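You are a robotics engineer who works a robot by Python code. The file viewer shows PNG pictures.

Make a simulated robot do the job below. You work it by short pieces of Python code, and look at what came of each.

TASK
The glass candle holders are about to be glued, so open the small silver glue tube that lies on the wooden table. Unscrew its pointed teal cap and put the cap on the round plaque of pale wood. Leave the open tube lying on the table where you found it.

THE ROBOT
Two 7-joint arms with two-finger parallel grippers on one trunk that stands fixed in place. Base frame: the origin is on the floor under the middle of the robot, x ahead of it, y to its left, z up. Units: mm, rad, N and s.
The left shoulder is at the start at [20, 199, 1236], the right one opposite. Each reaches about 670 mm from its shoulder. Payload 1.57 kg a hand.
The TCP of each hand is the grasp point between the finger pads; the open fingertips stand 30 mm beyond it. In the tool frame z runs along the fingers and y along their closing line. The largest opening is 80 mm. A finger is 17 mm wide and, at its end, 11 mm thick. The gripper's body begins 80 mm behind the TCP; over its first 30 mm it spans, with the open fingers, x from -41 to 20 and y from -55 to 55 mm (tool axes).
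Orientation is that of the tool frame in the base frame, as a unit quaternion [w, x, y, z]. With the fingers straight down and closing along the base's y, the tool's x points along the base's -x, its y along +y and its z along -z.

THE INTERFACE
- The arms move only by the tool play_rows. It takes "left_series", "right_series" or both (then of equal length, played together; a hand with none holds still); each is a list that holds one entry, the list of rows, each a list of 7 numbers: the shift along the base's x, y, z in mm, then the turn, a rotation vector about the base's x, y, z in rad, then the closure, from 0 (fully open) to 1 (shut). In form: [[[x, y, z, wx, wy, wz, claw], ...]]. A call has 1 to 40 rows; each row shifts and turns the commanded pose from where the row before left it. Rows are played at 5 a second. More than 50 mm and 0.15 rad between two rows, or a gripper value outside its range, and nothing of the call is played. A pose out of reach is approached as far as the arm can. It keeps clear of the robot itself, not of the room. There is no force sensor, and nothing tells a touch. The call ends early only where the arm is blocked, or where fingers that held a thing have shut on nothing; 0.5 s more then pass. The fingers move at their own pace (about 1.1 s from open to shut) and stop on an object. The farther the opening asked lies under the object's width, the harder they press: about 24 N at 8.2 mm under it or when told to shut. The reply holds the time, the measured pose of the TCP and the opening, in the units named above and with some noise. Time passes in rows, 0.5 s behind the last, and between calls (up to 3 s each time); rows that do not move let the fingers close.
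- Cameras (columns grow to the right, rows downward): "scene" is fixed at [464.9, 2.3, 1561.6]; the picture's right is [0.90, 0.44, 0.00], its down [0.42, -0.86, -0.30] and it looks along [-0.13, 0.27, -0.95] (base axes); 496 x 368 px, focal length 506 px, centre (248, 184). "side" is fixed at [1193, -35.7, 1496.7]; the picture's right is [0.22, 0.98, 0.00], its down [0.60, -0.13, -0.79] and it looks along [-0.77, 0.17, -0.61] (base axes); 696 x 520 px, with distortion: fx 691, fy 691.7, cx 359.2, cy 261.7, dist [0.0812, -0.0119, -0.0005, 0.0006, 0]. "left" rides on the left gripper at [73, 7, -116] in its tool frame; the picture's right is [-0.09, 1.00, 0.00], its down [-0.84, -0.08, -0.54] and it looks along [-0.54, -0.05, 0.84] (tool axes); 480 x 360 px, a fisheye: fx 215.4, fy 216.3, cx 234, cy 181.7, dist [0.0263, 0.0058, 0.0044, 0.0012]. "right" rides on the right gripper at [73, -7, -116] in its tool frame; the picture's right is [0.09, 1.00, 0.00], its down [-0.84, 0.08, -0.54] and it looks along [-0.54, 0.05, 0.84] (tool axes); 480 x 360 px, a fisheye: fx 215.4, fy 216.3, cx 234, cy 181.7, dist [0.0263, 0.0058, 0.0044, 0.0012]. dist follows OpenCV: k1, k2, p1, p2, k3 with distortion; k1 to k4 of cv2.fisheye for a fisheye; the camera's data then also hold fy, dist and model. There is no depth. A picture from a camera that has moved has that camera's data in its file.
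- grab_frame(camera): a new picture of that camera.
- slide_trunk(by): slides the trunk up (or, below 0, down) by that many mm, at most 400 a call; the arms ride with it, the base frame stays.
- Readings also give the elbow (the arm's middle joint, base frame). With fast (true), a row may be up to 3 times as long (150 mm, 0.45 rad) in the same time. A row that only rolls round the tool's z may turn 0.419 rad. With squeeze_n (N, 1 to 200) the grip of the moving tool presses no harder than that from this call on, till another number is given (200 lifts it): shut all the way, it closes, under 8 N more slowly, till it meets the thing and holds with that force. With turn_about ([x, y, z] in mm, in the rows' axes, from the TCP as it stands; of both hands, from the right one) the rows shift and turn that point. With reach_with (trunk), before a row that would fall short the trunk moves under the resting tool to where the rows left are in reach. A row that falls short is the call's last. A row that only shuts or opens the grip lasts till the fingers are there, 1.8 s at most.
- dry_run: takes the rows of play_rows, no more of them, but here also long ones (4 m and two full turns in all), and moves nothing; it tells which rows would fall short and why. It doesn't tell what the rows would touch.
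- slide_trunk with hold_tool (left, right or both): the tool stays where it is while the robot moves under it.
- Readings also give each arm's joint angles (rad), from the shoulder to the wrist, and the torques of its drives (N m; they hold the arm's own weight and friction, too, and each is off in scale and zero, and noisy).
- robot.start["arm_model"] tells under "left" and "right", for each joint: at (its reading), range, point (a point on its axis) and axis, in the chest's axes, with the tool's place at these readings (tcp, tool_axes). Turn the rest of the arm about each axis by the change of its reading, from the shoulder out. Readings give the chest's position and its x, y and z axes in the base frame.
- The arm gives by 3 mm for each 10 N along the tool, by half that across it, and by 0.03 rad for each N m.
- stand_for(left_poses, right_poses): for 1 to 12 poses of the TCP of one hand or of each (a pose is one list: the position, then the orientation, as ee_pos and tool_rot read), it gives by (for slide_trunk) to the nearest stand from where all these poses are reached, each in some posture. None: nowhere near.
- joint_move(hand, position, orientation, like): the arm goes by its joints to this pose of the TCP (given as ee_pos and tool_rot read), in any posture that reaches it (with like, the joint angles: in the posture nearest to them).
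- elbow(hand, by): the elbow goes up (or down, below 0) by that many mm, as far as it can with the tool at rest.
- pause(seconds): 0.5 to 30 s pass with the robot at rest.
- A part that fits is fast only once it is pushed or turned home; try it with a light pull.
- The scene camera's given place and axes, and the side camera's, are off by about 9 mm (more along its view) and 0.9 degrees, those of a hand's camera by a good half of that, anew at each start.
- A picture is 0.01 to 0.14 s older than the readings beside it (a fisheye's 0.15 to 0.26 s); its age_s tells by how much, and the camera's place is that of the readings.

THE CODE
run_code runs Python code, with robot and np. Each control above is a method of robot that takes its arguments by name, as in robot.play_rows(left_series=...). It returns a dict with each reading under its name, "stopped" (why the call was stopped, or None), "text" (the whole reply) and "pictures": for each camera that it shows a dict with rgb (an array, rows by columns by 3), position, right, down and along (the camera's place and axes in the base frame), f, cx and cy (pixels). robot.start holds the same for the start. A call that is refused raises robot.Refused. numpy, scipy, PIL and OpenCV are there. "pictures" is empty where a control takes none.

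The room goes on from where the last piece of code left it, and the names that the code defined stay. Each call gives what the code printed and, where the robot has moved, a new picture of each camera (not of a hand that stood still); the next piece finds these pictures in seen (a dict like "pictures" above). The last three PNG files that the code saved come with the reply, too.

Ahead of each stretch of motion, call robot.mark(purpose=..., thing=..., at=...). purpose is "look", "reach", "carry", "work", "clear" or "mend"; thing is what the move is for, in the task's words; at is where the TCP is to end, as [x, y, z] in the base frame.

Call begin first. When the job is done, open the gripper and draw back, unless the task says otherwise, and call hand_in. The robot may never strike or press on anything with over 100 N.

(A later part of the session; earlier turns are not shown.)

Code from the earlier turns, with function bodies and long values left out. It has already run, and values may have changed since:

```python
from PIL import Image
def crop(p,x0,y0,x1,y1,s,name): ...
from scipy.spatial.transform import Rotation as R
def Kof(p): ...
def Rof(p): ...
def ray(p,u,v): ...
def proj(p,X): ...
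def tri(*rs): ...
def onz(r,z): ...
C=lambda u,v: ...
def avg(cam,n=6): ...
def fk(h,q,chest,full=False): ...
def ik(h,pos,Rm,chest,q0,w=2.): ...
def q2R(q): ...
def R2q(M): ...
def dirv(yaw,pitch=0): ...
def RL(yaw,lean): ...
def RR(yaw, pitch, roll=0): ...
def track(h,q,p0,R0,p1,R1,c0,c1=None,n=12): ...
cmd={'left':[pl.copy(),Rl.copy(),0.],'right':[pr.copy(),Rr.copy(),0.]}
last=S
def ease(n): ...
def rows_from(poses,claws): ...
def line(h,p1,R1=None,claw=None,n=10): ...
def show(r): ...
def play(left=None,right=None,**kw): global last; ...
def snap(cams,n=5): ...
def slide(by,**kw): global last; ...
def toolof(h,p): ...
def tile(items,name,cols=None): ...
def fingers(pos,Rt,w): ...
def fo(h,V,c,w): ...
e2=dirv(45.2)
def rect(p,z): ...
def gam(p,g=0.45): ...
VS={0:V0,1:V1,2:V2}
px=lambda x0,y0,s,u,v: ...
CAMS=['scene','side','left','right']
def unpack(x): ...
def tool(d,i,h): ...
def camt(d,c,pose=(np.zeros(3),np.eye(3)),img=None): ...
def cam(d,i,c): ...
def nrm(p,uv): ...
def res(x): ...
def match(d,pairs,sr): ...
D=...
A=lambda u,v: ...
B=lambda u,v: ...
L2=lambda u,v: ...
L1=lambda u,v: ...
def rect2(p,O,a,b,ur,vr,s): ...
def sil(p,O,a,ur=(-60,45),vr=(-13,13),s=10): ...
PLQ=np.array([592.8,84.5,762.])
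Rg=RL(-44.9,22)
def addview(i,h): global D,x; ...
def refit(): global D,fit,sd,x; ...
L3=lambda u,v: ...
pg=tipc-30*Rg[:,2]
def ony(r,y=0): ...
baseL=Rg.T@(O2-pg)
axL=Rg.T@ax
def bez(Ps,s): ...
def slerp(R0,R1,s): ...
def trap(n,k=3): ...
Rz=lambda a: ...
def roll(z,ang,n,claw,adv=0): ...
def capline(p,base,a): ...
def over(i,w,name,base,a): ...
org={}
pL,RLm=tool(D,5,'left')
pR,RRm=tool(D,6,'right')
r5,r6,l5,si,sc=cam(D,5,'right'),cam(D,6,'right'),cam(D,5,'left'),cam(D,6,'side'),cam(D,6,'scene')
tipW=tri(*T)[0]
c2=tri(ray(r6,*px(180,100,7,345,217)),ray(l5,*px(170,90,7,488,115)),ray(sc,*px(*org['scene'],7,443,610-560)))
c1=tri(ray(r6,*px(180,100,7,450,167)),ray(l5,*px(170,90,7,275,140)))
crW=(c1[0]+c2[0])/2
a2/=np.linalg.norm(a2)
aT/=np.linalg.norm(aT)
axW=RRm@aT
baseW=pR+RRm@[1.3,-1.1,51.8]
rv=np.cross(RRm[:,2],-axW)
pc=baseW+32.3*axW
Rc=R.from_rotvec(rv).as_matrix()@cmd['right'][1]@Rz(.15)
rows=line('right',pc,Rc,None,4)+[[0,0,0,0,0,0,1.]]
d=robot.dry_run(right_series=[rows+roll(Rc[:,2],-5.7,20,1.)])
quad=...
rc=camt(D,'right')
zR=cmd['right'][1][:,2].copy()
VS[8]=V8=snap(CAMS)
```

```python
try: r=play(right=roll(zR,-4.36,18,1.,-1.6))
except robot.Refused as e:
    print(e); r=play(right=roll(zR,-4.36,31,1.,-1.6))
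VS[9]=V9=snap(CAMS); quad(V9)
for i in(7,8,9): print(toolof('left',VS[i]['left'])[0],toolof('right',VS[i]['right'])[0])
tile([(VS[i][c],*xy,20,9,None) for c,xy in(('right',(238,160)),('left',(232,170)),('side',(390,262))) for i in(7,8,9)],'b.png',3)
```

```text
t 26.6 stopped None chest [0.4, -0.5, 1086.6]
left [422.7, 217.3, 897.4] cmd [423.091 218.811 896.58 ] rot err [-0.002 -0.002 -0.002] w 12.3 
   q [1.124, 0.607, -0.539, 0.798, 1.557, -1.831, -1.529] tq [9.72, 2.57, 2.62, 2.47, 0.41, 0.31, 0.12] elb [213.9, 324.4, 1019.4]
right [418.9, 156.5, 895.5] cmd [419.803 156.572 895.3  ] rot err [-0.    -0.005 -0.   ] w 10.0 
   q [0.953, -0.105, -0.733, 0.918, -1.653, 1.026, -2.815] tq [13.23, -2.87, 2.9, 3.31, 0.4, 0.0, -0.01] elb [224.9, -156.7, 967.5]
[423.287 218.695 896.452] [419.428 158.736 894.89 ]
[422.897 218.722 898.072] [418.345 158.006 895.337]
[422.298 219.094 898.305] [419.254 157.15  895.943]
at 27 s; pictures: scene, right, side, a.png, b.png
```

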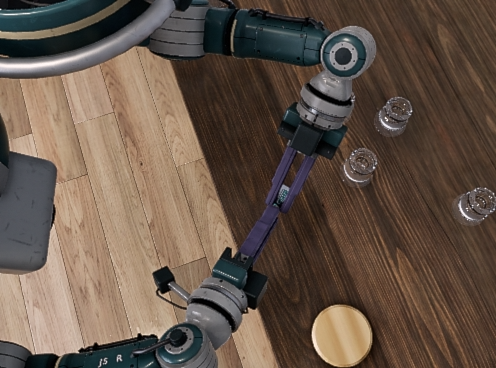

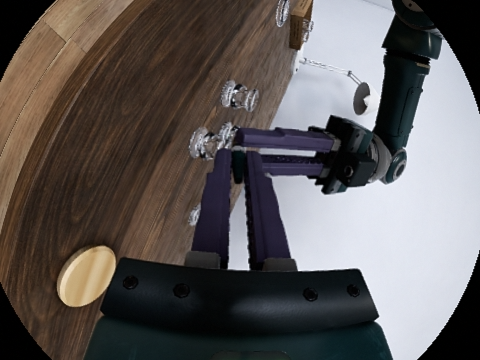

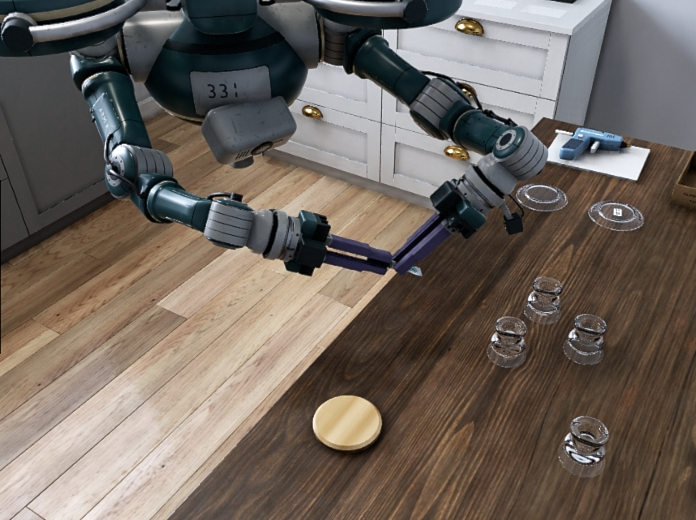

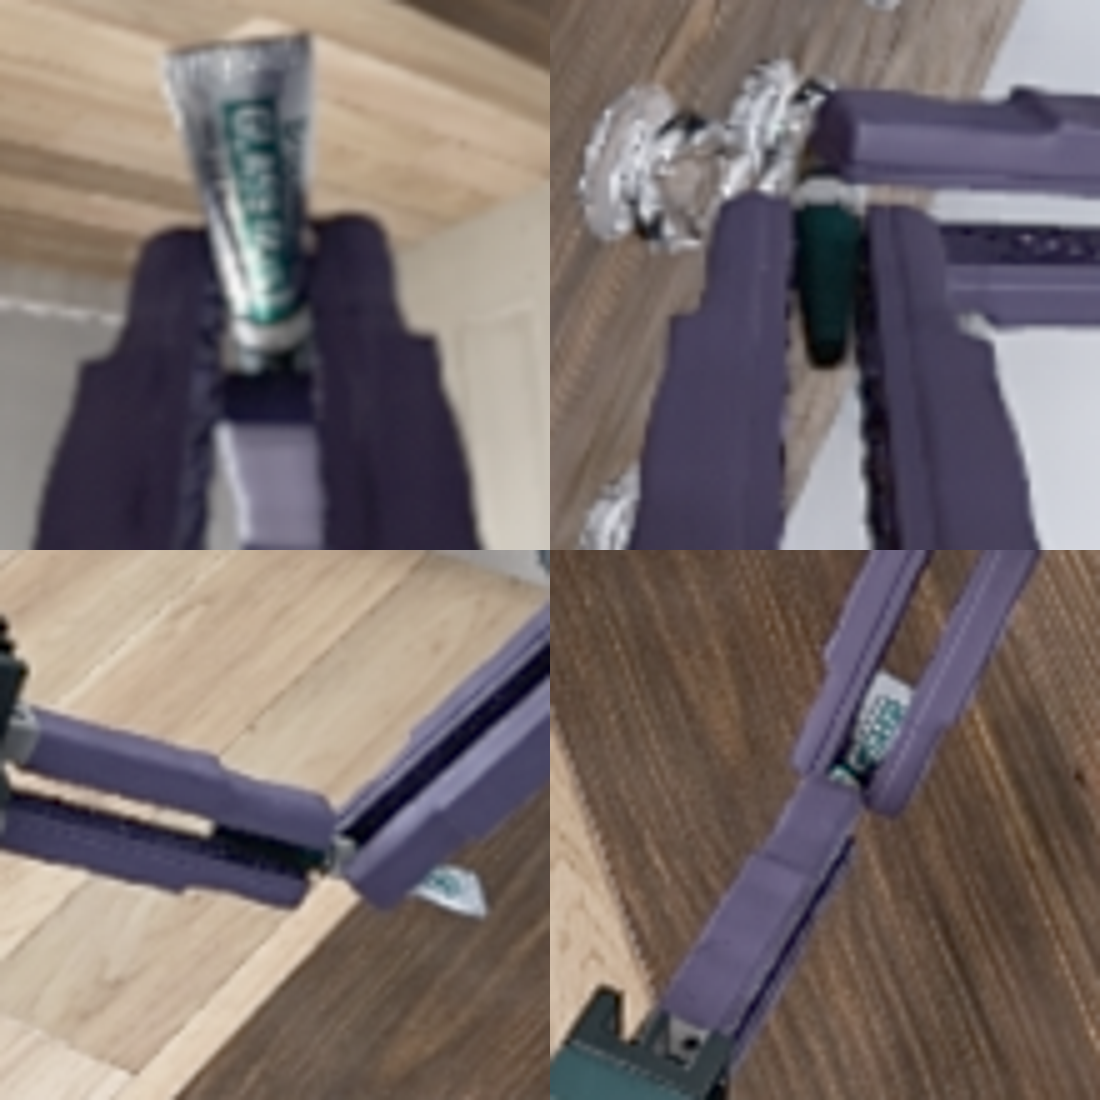

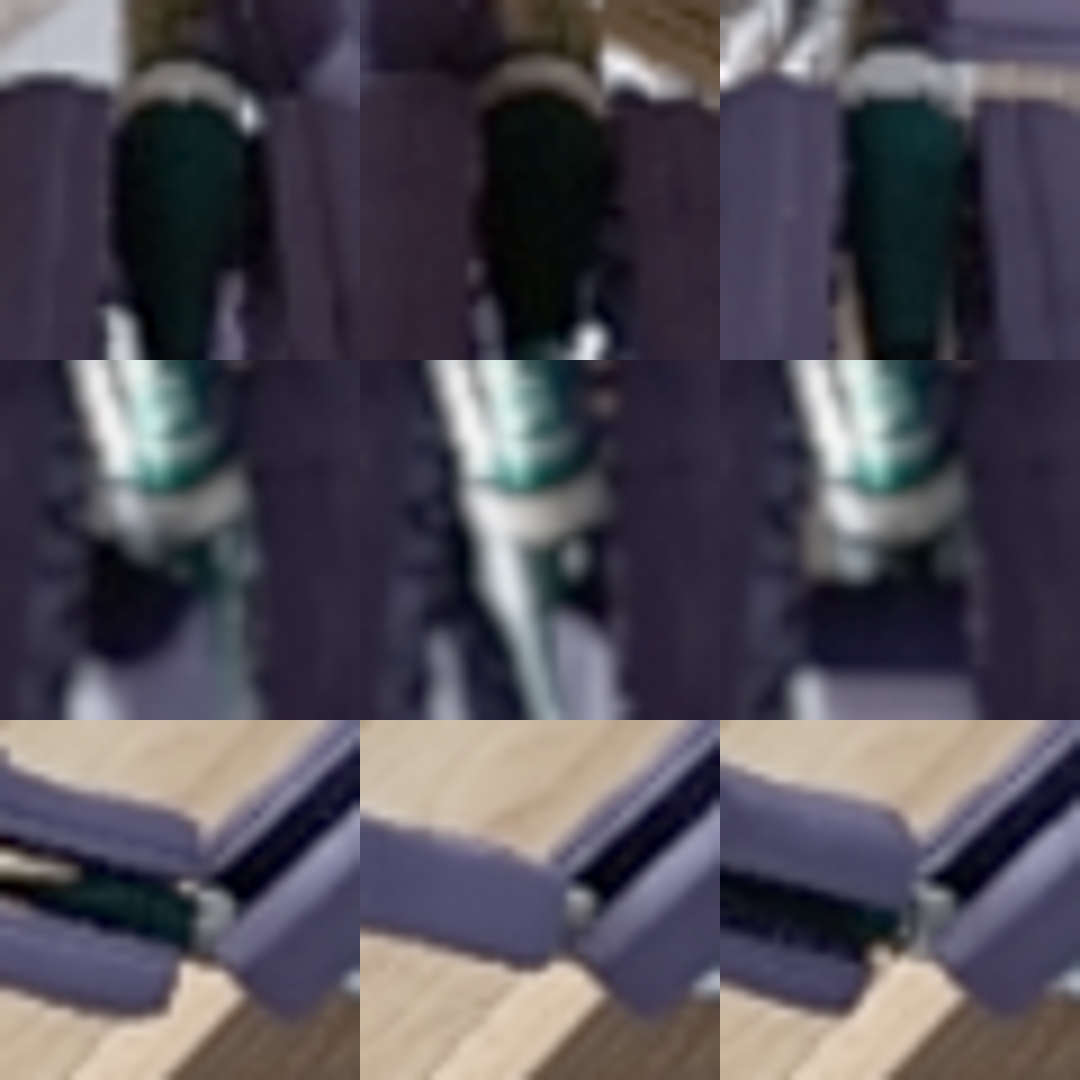

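```python
r=play(right=line('right',cmd['right'][0]-3.5*zR,None,None,3))
VS[10]=V10=snap(CAMS); quad(V10)
for i in(9,10): print(toolof('left',VS[i]['left'])[0],toolof('right',VS[i]['right'])[0])
tile([(VS[i][c],*xy,20,7,None) for i in(9,10) for c,xy in(('right',(238,160)),('left',(232,175)),('side',(390,262)),('scene',(275,207))) ],'b.png',4)
```

```text
t 27.6 stopped None chest [0.5, -0.5, 1086.6]
left [422.1, 215.9, 899.0] cmd [423.091 218.811 896.58 ] rot err [-0.01  -0.004 -0.004] w 12.3 
   q [1.122, 0.606, -0.538, 0.799, 1.562, -1.831, -1.527] tq [9.53, 4.2, 2.24, 1.16, -0.64, 0.5, 0.01] elb [214.5, 325.8, 1018.3]
right [419.7, 154.2, 895.6] cmd [419.619 153.373 896.709] rot err [-0.003 -0.008  0.   ] w 10.0 
   q [0.951, -0.094, -0.737, 0.937, -1.656, 1.028, -2.801] tq [12.45, -0.51, 3.28, 3.49, 0.62, 0.1, 0.01] elb [222.0, -159.8, 962.7]
[422.298 219.094 898.305] [419.254 157.15  895.943]
[422.947 217.485 897.421] [418.506 155.423 897.172]
at 28 s; pictures: scene, side, a.png, b.png
```

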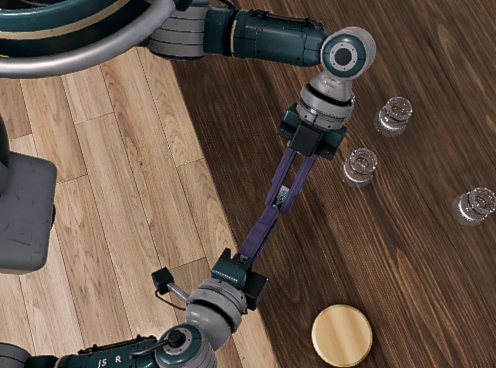

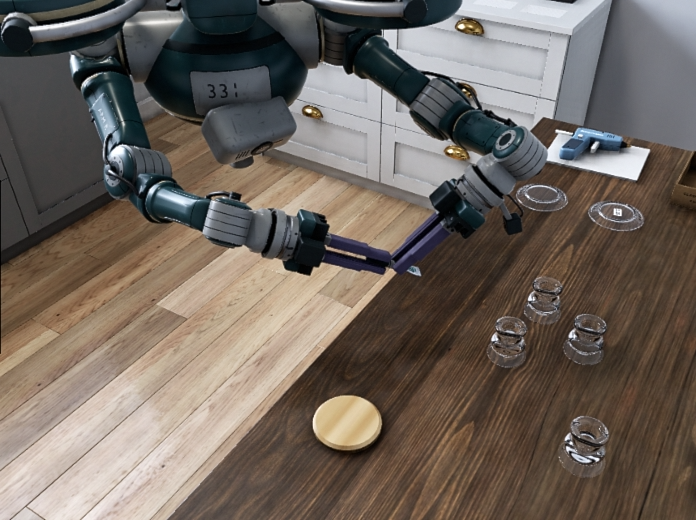

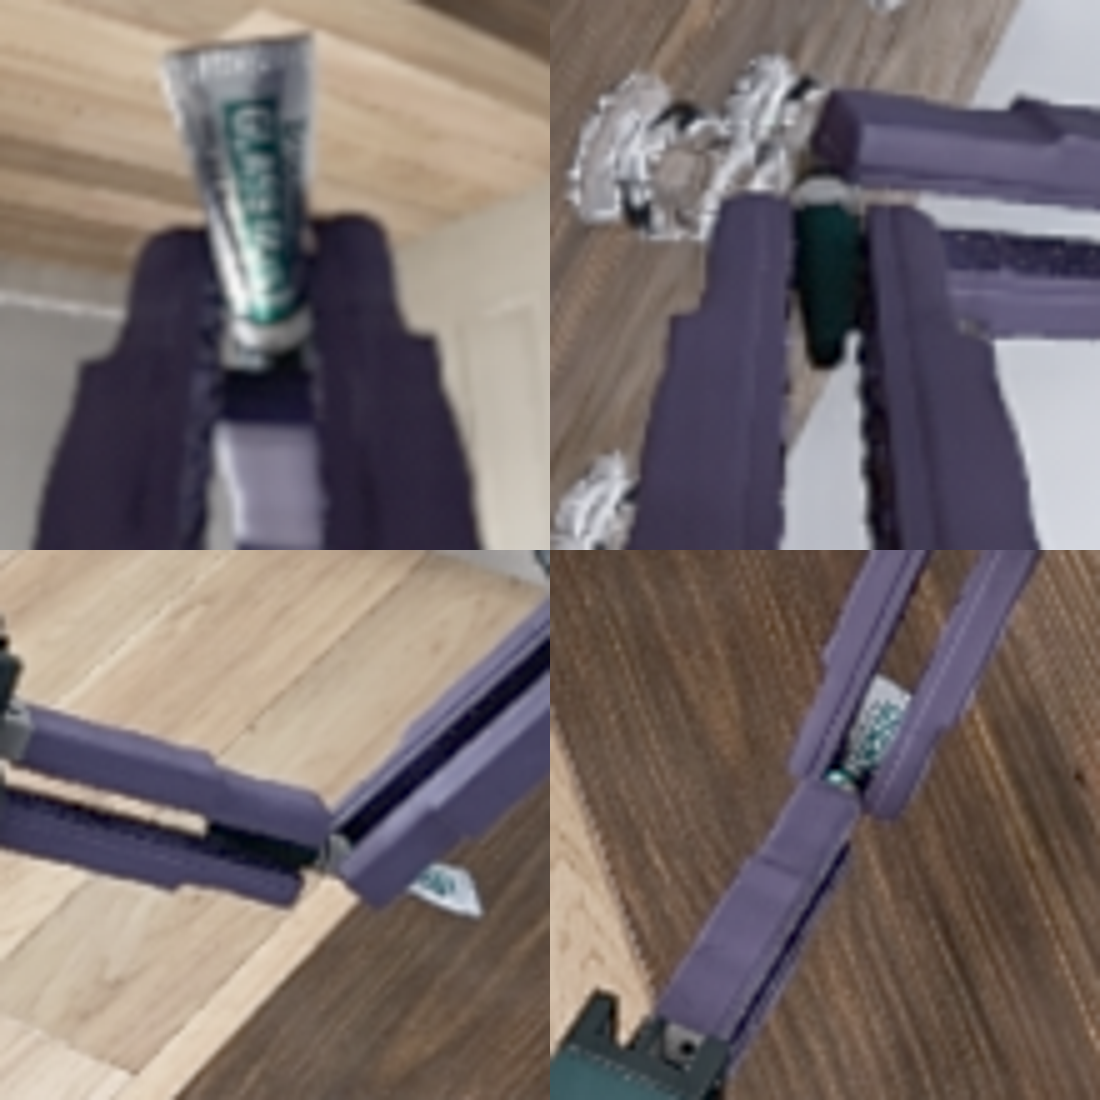

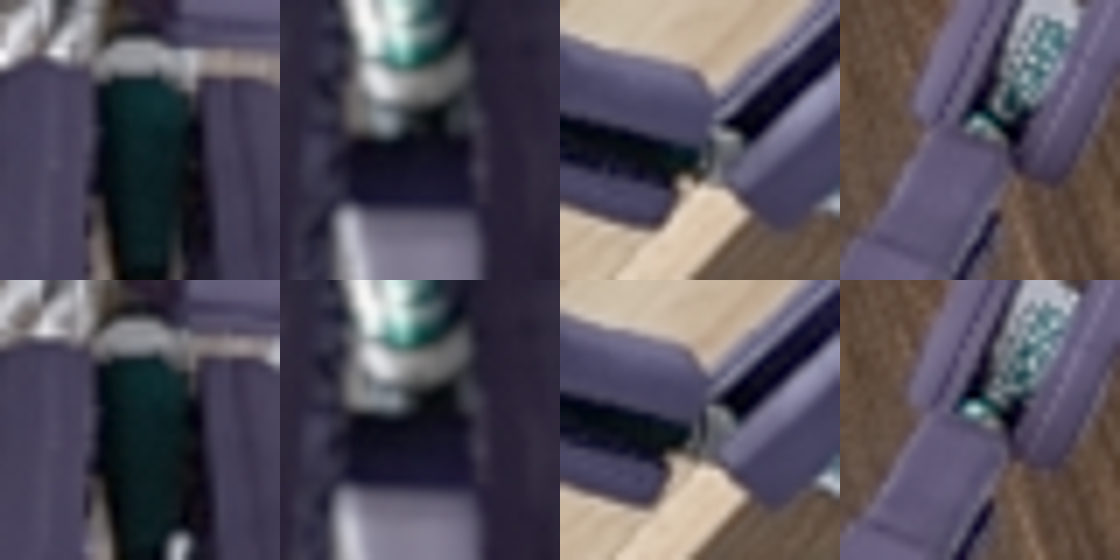

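```python
robot.mark(purpose='work',thing='pointed teal cap',at=[float(v) for v in cmd['right'][0]+3.5*zR])
rows=line('right',cmd['right'][0]+3.5*zR,None,None,2)+[[0,0,0,0,0,0,.72]]+roll(zR,5.67,15,.72)
r=play(right=rows)
VS[11]=V11=snap(CAMS); quad(V11)
print(toolof('left',V11['left'])[0],toolof('right',V11['right'])[0])
```

```text
t 31.9 stopped None chest [0.4, -0.8, 1085.4]
left [422.3, 219.1, 896.5] cmd [423.091 218.811 896.58 ] rot err [-0.002 -0.004  0.002] w 12.3 
   q [1.126, 0.609, -0.539, 0.799, 1.557, -1.833, -1.525] tq [9.36, 1.73, 2.58, 2.34, 0.66, 0.08, 0.07] elb [216.2, 322.2, 1019.7]
right [419.6, 158.2, 894.2] cmd [419.803 156.572 895.3  ] rot err [0.002 0.001 0.   ] w 22.5 
   q [0.862, -0.255, -0.372, 0.915, -1.998, 1.213, 2.803] tq [13.46, -3.43, 1.2, 3.91, 0.56, -0.45, 0.06] elb [210.6, -126.8, 954.0]
[421.66  218.854 898.031] [419.75  156.516 895.873]
at 32 s; pictures: scene, right, side, a.png
```

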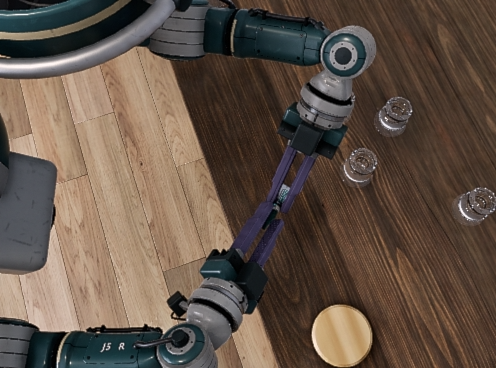

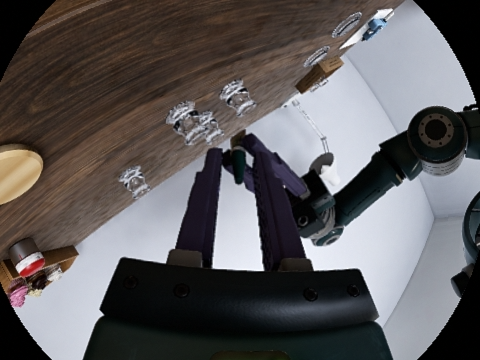

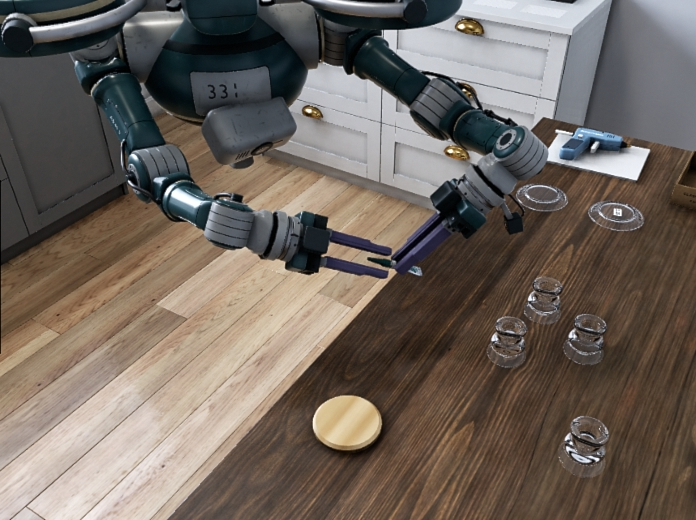

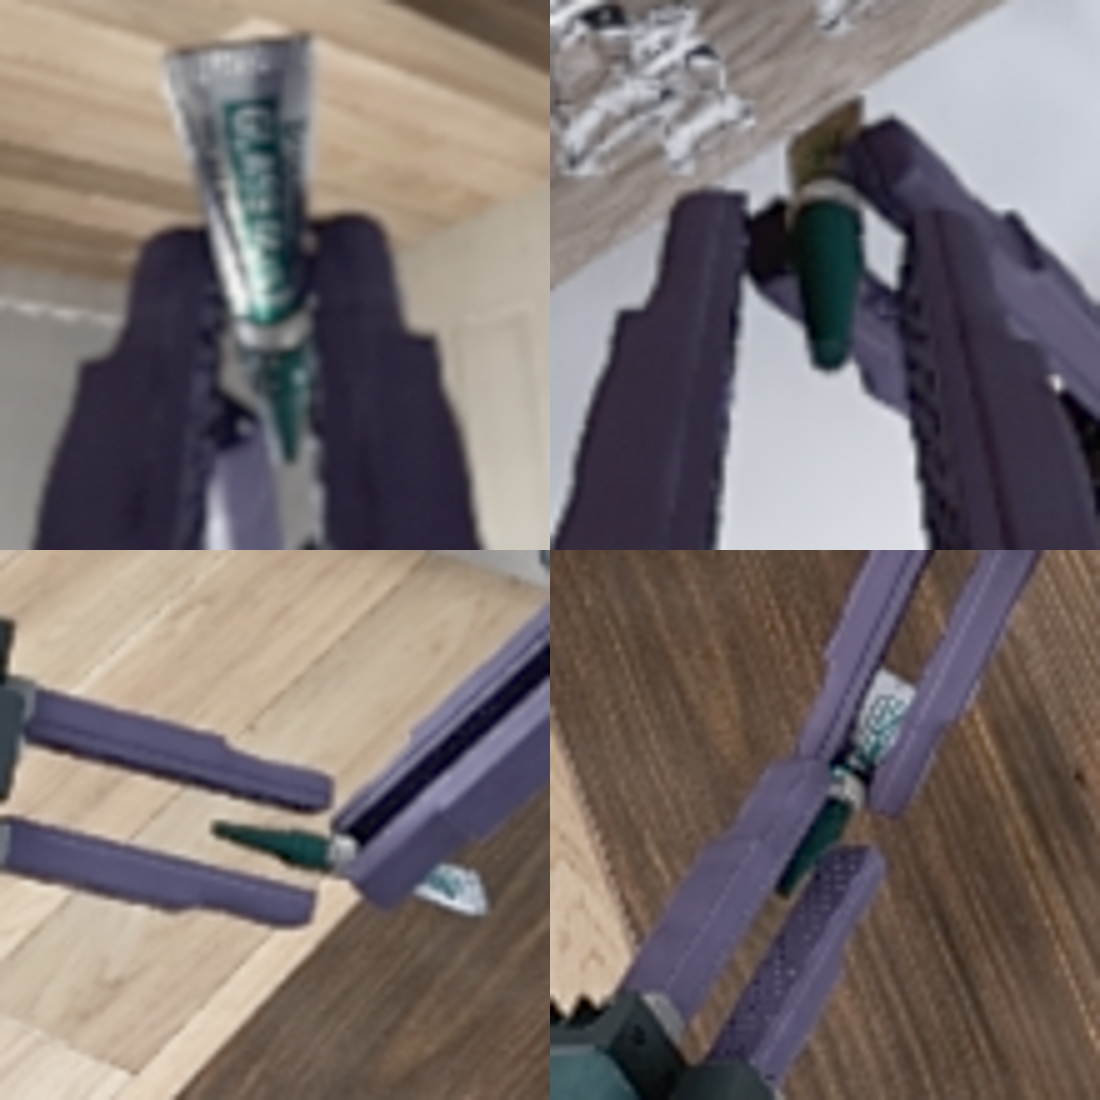

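```python
robot.mark(purpose='work',thing='pointed teal cap',at=[float(v) for v in cmd['right'][0]-5*zR])
r=play(left=[[0,0,0,0,0,0,1.]],right=[[0,0,0,0,0,0,1.]],squeeze_n=13)
if 9<r['right_gripper_width']<12.5 and 11<r['left_gripper_width']<14.5:
    r=play(right=roll(zR,-5.67,20,1.,-2.0)+line('right',cmd['right'][0]-3.0*zR,None,1.,3))
VS[12]=V12=snap(CAMS); quad(V12)
print(toolof('left',V12['left'])[0],toolof('right',V12['right'])[0])
```

```text
t 33.5 stopped None chest [0.5, -0.8, 1085.4]
left [422.4, 219.1, 896.5] cmd [423.091 218.811 896.58 ] rot err [-0.002 -0.004  0.002] w 12.7 
   q [1.126, 0.609, -0.539, 0.799, 1.557, -1.831, -1.525] tq [9.38, 1.7, 2.49, 2.33, 0.65, 0.01, 0.05] elb [212.7, 325.2, 1018.5]
right [419.7, 158.2, 894.6] cmd [419.803 156.572 895.3  ] rot err [-0.001 -0.002 -0.001] w 11.4 
   q [0.862, -0.255, -0.374, 0.916, -2.0, 1.213, 2.806] tq [12.78, -3.33, 1.5, 3.65, 0.62, -0.48, -0.06] elb [210.6, -126.8, 954.0]
t 38.6 stopped None chest [-0.2, -1.2, 1087.6]
left [422.3, 219.2, 896.5] cmd [423.091 218.811 896.58 ] rot err [-0.002  0.001 -0.003] w 12.6 
   q [1.124, 0.609, -0.539, 0.798, 1.555, -1.831, -1.529] tq [9.63, 1.57, 2.35, 2.17, 0.67, 0.08, 0.04] elb [214.2, 326.7, 1018.4]
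right [418.7, 151.9, 895.7] cmd [419.54  152.003 897.312] rot err [-0.005 -0.006  0.001] w 11.4 
   q [0.939, -0.086, -0.723, 0.956, -1.669, 1.044, -2.796] tq [12.07, -3.45, 2.45, 3.56, 0.52, -0.52, 0.02] elb [222.1, -164.5, 963.6]
[421.583 218.868 898.01 ] [417.626 151.066 897.461]
at 39 s; pictures: scene, right, side, a.png
```

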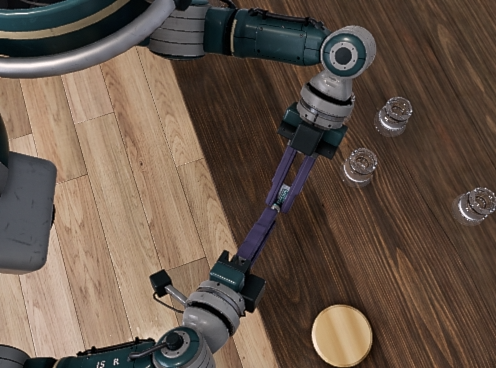

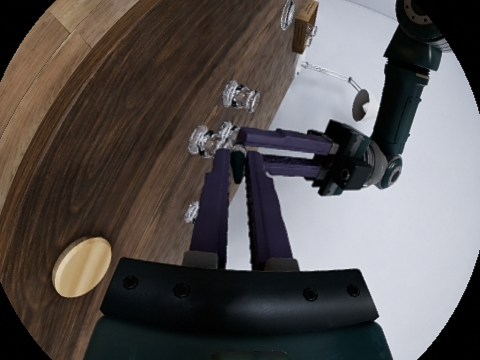

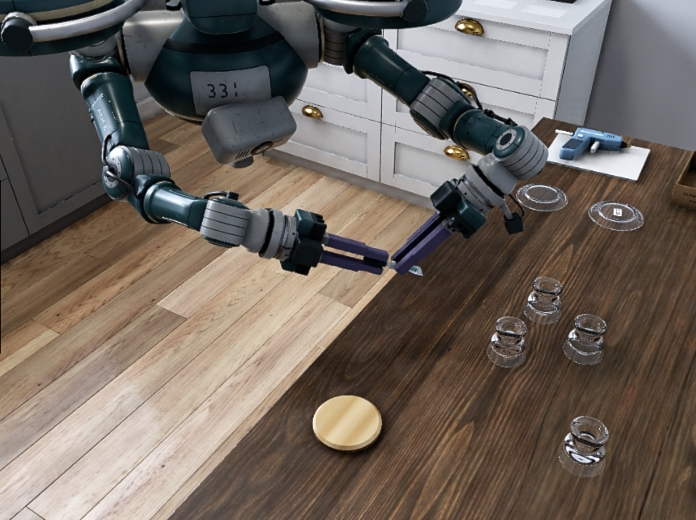

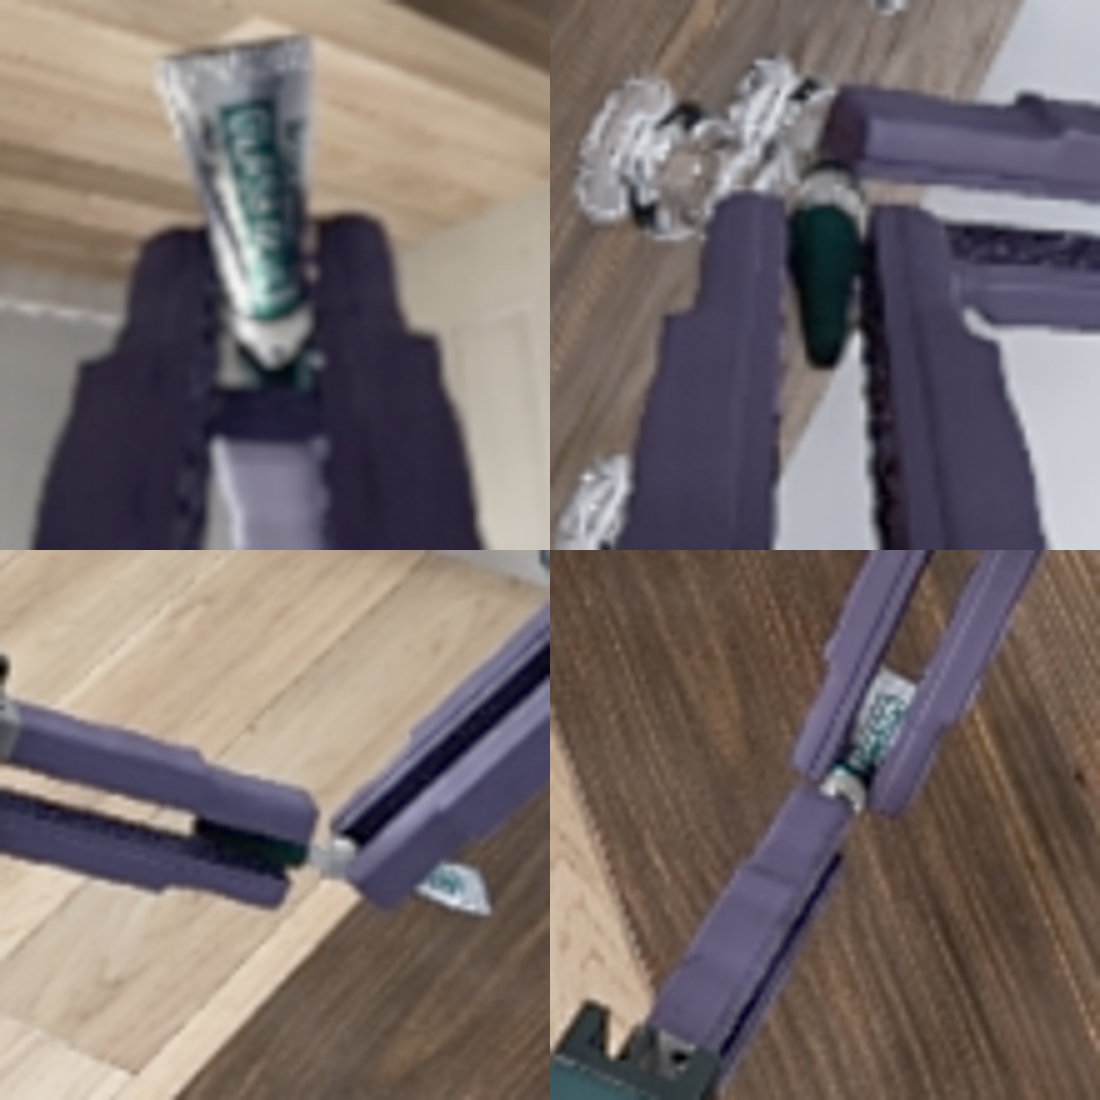

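```python
si=cam(D,0,'side'); E1,E2=onz(ray(si,168,519),750),onz(ray(si,543,118),750); print('edge dist',(PLQ-E1)@e2,(PLQ-E2)@e2)
# hand profile from the side picture where the hand is seen along its closing line
p8,R8=tool(D,8,'right'); im=rect2(cam(D,8,'side'),p8,R8[:,2],R8[:,0],(-260,40),(-80,110),4); Image.fromarray(im).save('a.png')
Rp=RR(31,-16); tipP=PLQ+dirv(31)*12+[0,0,0.8+8.5*np.cos(np.radians(16))]; pp=tipP-30*Rp[:,2]; print(pp)
DZ=95
p0,R0=cmd['right'][:2]; pa=p0-40*zR; ph2=pp+[0,0,DZ+14]
poses=[(p0-zR*s,R0) for s in(0,3,9,17,26,34,40)]
n2=14; poses+=[(bez([pa,pa-30*zR,ph2],s),slerp(R0,Rp,t)) for s,t in list(zip(trap(n2,3),trap(n2,2)))[1:]]
Rrows=rows_from(poses,[1.]*40); print(len(Rrows),max(np.linalg.norm(w[3:6]) for w in Rrows))
print(robot.dry_run(right_series=[Rrows+[[0,0,-14,0,0,0,1.]]])['text'])
q=np.array(last['right_joint angles']); ch=np.array(last['chest position'])
for p_,R_ in poses[1:]+[(pp+[0,0,DZ],Rp)]:
    q,e=ik('right',p_,R_,ch,q); print(p_.round(),q.round(2),round(e,1))
```

```text
edge dist 105.79239685627029 100.90760304323844
[578.367  75.828 779.24 ]
20 0.16979992200350774
every row is in reach
[419. 149. 899.] [ 0.94 -0.08 -0.72  0.96 -1.67  1.05 -2.79] 0.0
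[419. 144. 901.] [ 0.93 -0.06 -0.72  1.   -1.66  1.06 -2.77] 0.0
[419. 136. 904.] [ 0.93 -0.03 -0.71  1.04 -1.66  1.07 -2.75] 0.0
[418. 128. 908.] [ 0.92 -0.   -0.71  1.08 -1.66  1.09 -2.73] 0.0
[418. 121. 911.] [ 0.92  0.02 -0.7   1.12 -1.65  1.1  -2.72] 0.0
[417. 115. 913.] [ 0.91  0.04 -0.7   1.14 -1.65  1.11 -2.71] 0.0
[417. 114. 914.] [ 0.87  0.06 -0.68  1.18 -1.65  1.08 -2.64] 0.0
[418. 111. 915.] [ 0.8   0.08 -0.65  1.27 -1.67  1.01 -2.49] 0.0
[421. 107. 916.] [ 0.73  0.09 -0.62  1.33 -1.69  0.94 -2.35] 0.0
[427. 103. 916.] [ 0.67  0.09 -0.6   1.38 -1.73  0.87 -2.21] 0.0
[435.  99. 916.] [ 0.62  0.08 -0.57  1.41 -1.78  0.8  -2.06] 0.0
[445.  95. 915.] [ 0.57  0.06 -0.54  1.43 -1.85  0.74 -1.9 ] 0.0
[457.  92. 913.] [ 0.54  0.02 -0.51  1.43 -1.94  0.68 -1.74] 0.0
[471.  89. 911.] [ 0.52 -0.03 -0.46  1.41 -2.05  0.64 -1.57] 0.0
[488.  86. 908.] [ 0.51 -0.1  -0.4   1.36 -2.18  0.61 -1.41] 0.0
[507.  83. 904.] [ 0.53 -0.19 -0.33  1.29 -2.31  0.59 -1.26] 0.0
[529.  80. 899.] [ 0.57 -0.27 -0.23  1.18 -2.44  0.56 -1.12] 0.0
[552.  78. 894.] [ 0.66 -0.35 -0.13  1.02 -2.56  0.51 -0.98] 0.0
[569.  77. 890.] [ 0.75 -0.4  -0.06  0.88 -2.74  0.45 -0.74] 0.0
[578.  76. 888.] [ 0.81 -0.4  -0.07  0.78 -2.83  0.41 -0.56] 0.0
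[578.  76. 874.] [ 0.82 -0.38 -0.1   0.71 -2.75  0.34 -0.6 ] 0.0
at 39 s; pictures: scene, side, a.png
```

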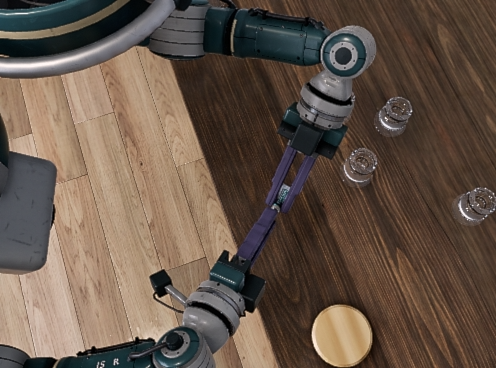

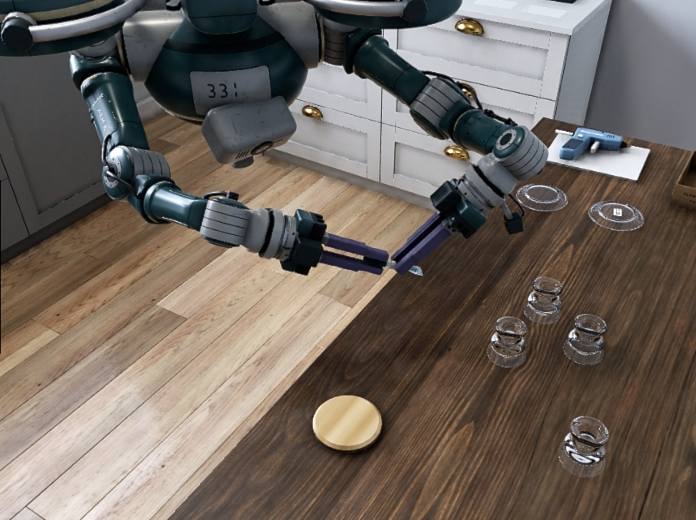

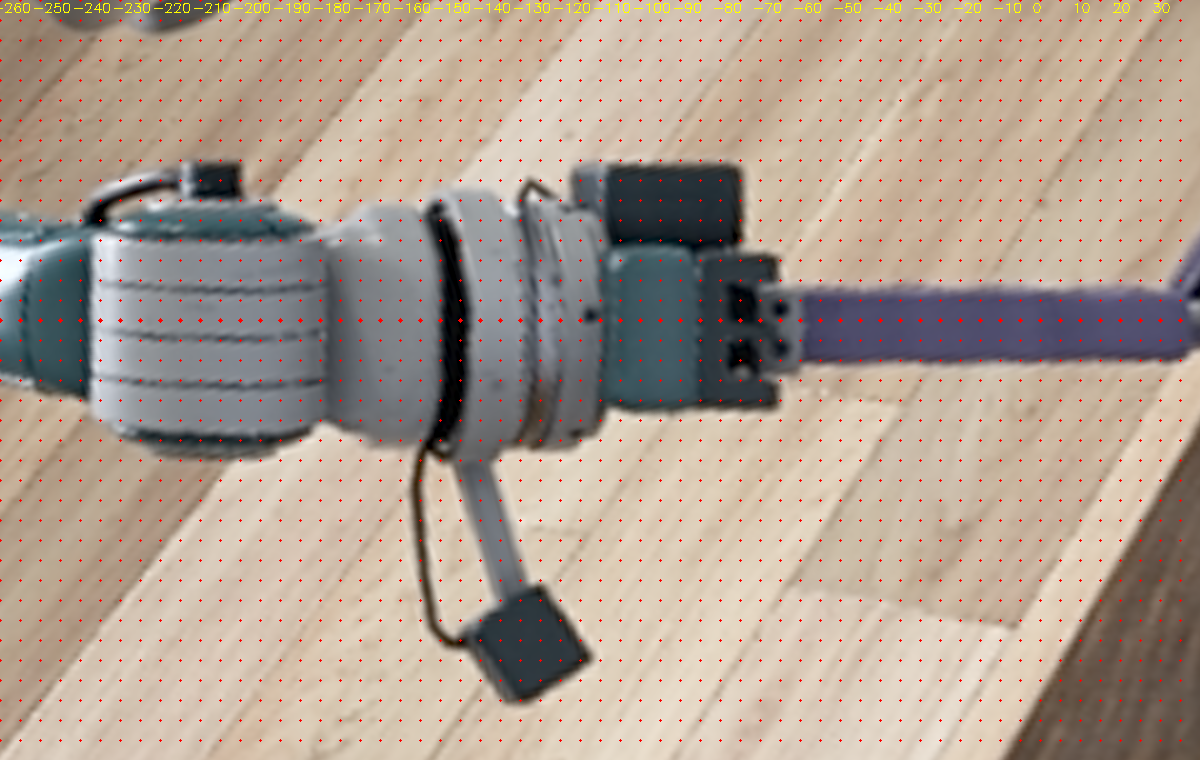

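```python
TH=14; Rp=RR(35,-TH); tipP=PLQ+dirv(35)*12+[0,0,0.8+8.5*np.cos(np.radians(TH))]; pp=tipP-30*Rp[:,2]; print(pp)
DZ=110
p0,R0=cmd['right'][:2]; pa=p0-40*zR; ph2=pp+[0,0,DZ+16]
poses=[(p0-zR*s,R0) for s in(0,3,9,17,26,34,40)]
n2=16; poses+=[(bez([pa,pa-40*zR,ph2],s),slerp(R0,Rp,t)) for s,t in list(zip(trap(n2,3),trap(n2,2)))[1:]]
Rrows=rows_from(poses,[1.]*40)
pl0,Rl0=cmd['left'][:2]; pl2=pg+[-6,6,DZ+25]
Lp=[(pl0,Rl0)]*8+[(pl0+(pl2-pl0)*s,slerp(Rl0,Rg,s)) for s in ease(14)]
Lrows=rows_from(Lp,[1.]*40)
print(len(Rrows),len(Lrows),max(np.linalg.norm(w[3:6]) for w in Rrows),max(np.linalg.norm(w[3:6]) for w in Lrows))
def box(xr,yr,zr): return np.array(np.meshgrid(*[np.linspace(*a,5) for a in(xr,yr,zr)])).reshape(3,-1).T
HP=np.vstack([box((-9,9),(-20,20),(-70,30)),box((-41,20),(-42,42),(-110,-70)),box((-35,35),(-35,35),(-240,-110)),box((60,98),(-22,22),(-145,-110))])
TPs=np.array([baseL+u*axL for u in range(-52,33,6)])
from scipy.spatial.distance import cdist
print([int(cdist(np.vstack([HP,TPs])@a[1].T+a[0],HP@b[1].T+b[0]).min()) for a,b in zip(Lp,poses)])
d=robot.dry_run(right_series=[Rrows+[[0,0,-17,0,0,0,1.]]],left_series=[Lrows+[[6,-6,-26,0,0,0,1.]]]); print(d['text'])
```

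```text
[578.785  74.687 778.305]
22 22 0.14371030134663001 0.09772824950543083
[2, 1, 1, 1, 4, 12, 18, 20, 23, 27, 29, 30, 30, 30, 29, 28, 27, 24, 22, 23, 31, 40, 42]
every row is in reach
at 39 s; pictures: scene, side
```

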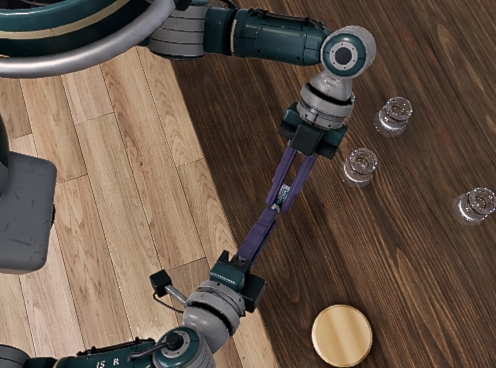

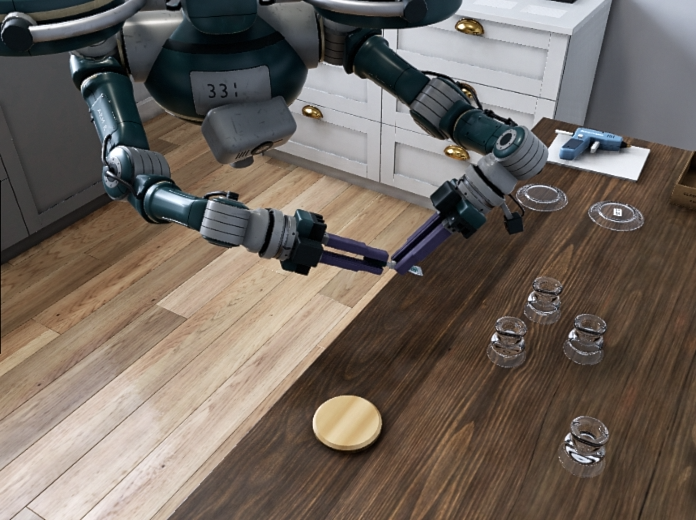

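```python
pl2=pg+[-10,10,DZ+25]
Lp=[(pl0,Rl0)]*8+[(bez([pl0,[470,228,915],pl2],s),slerp(Rl0,Rg,s)) for s in ease(14)]
Lrows=rows_from(Lp,[1.]*40)
print([int(cdist(np.vstack([HP,TPs])@a[1].T+a[0],HP@b[1].T+b[0]).min()) for a,b in zip(Lp,poses)])
d=robot.dry_run(right_series=[Rrows],left_series=[Lrows]); print(d['text'])
if 'every row' not in d['text']:
    Lp=[(pl0,Rl0)]*8+[(bez([pl0,[458,212,915],pl2],s),slerp(Rl0,Rg,s)) for s in ease(14)]; Lrows=rows_from(Lp,[1.]*40)
    print([int(cdist(np.vstack([HP,TPs])@a[1].T+a[0],HP@b[1].T+b[0]).min()) for a,b in zip(Lp,poses)])
    d=robot.dry_run(right_series=[Rrows],left_series=[Lrows]); print(d['text'])
if 'every row' in d['text']:
    robot.mark(purpose='carry',thing='pointed teal cap',at=[float(v) for v in pp])
    r=play(left=Lrows,right=Rrows)
    VS[13]=V13=snap(CAMS)
    def quad2(i,X,name='a.png'):
        V=VS[i]; tile([(V['left'],232,155,55,5,None),(V['right'],238,165,55,5,None),(V['side'],*proj(cam(D,i,'side'),X)[0],55,5,None),(V['scene'],*proj(cam(D,i,'scene'),X)[0],55,5,None)],name,2)
    quad2(13,(cmd['left'][0]+cmd['right'][0])/2+[15,0,-15])
    print(toolof('left',V13['left'])[0],toolof('right',V13['right'])[0])
```

```text
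[2, 1, 1, 1, 4, 12, 18, 20, 23, 28, 32, 36, 40, 43, 44, 44, 42, 38, 33, 32, 39, 46, 47]
every row is in reach
t 43.7 stopped None chest [0.0, -0.7, 1086.8]
left [507.2, 172.8, 915.8] cmd [506.428 171.929 917.1  ] rot err [-0.    -0.001 -0.002] w 12.6 
   q [1.3, 0.387, -0.744, 0.944, 1.07, -1.607, -0.436] tq [10.12, 0.76, 2.77, 2.37, 0.22, 0.31, 0.01] elb [245.5, 273.4, 1041.8]
right [579.1, 75.0, 903.6] cmd [578.785  74.687 904.305] rot err [-0.002 -0.007  0.005] w 11.4 
   q [0.859, -0.251, -0.349, 0.794, -2.534, 0.393, -0.52] tq [12.47, -3.75, 1.16, 4.32, 0.05, -0.95, -0.01] elb [211.2, -131.7, 954.7]
[507.214 172.684 916.984] [580.082  75.478 903.341]
at 44 s; pictures: scene, right, left, side, a.png
```

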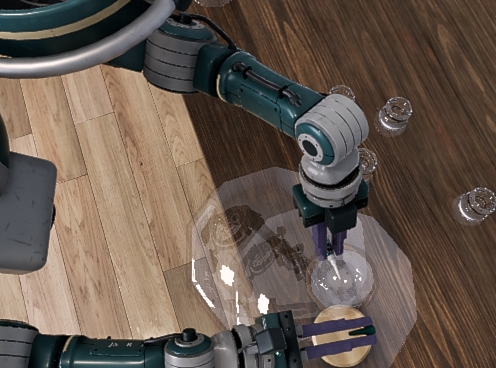

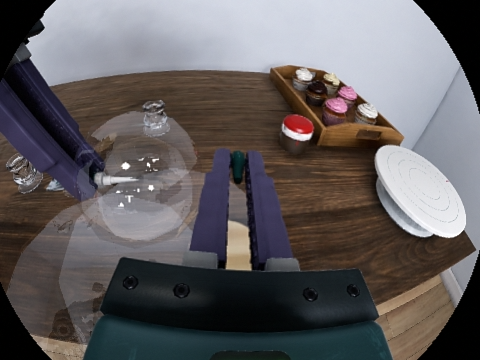

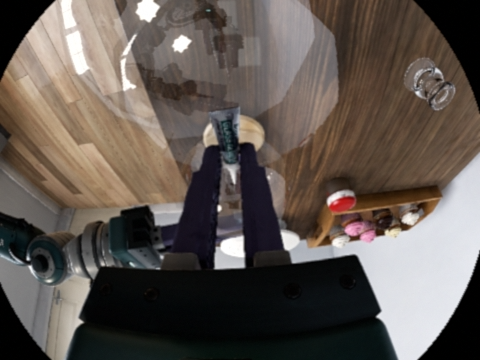

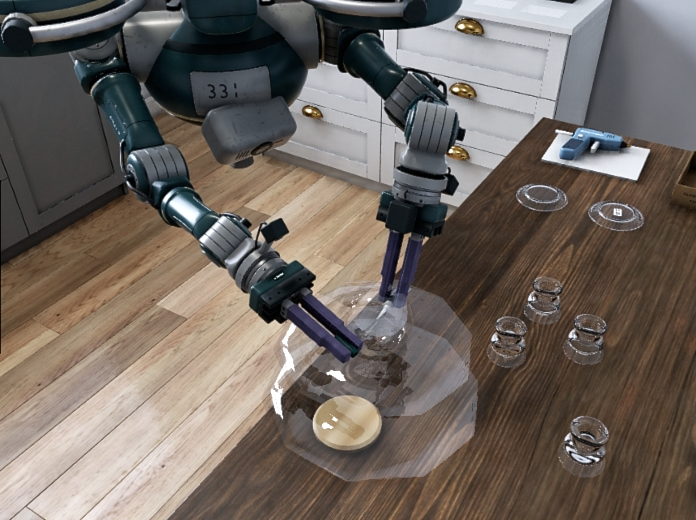

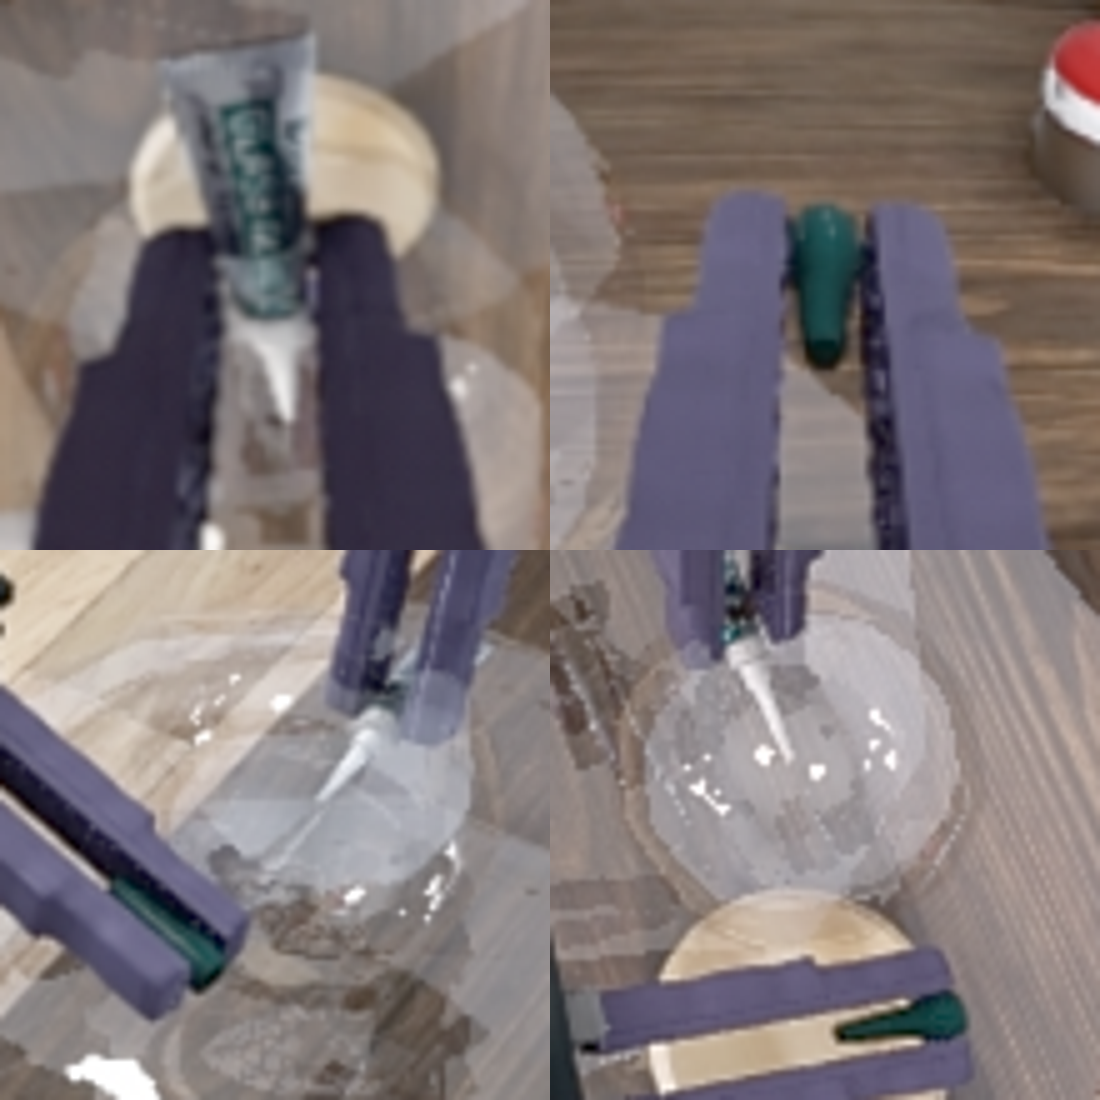

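```python
robot.mark(purpose='mend',thing='silver glue tube',at=[float(v) for v in cmd['left'][0]])
r=play(left=[[0,0,0,0,0,0,1.]],squeeze_n=3)
VS[14]=V14=snap(CAMS,3)
quad2(14,(cmd['left'][0]+cmd['right'][0])/2+[15,0,-15])
tile([(VS[i]['side'],375,380,120,2,None) for i in(13,14)]+[(VS[i]['scene'],300,248,120,2,None) for i in(13,14)],'b.png',2)
Image.fromarray(np.hstack([V14['left']['rgb'],V14['right']['rgb']]).astype(np.uint8)).save('c.png')
```

```text
t 44.3 stopped None chest [0.0, -0.7, 1086.8]
left [507.2, 172.9, 915.7] cmd [506.428 171.929 917.1  ] rot err [-0.    -0.001 -0.002] w 12.7 
   q [1.3, 0.387, -0.744, 0.944, 1.07, -1.607, -0.436] tq [10.6, 0.0, 2.86, 2.15, 0.19, 0.32, 0.04] elb [245.5, 273.4, 1041.8]
right [578.9, 75.2, 903.5] cmd [578.785  74.687 904.305] rot err [-0.003 -0.007  0.006] w 11.4 
   q [0.859, -0.251, -0.347, 0.796, -2.534, 0.393, -0.522] tq [12.99, -2.99, 1.21, 4.23, 0.11, -0.96, -0.01] elb [211.2, -131.7, 954.7]
at 44 s; pictures: scene, side, a.png, b.png, c.png
```

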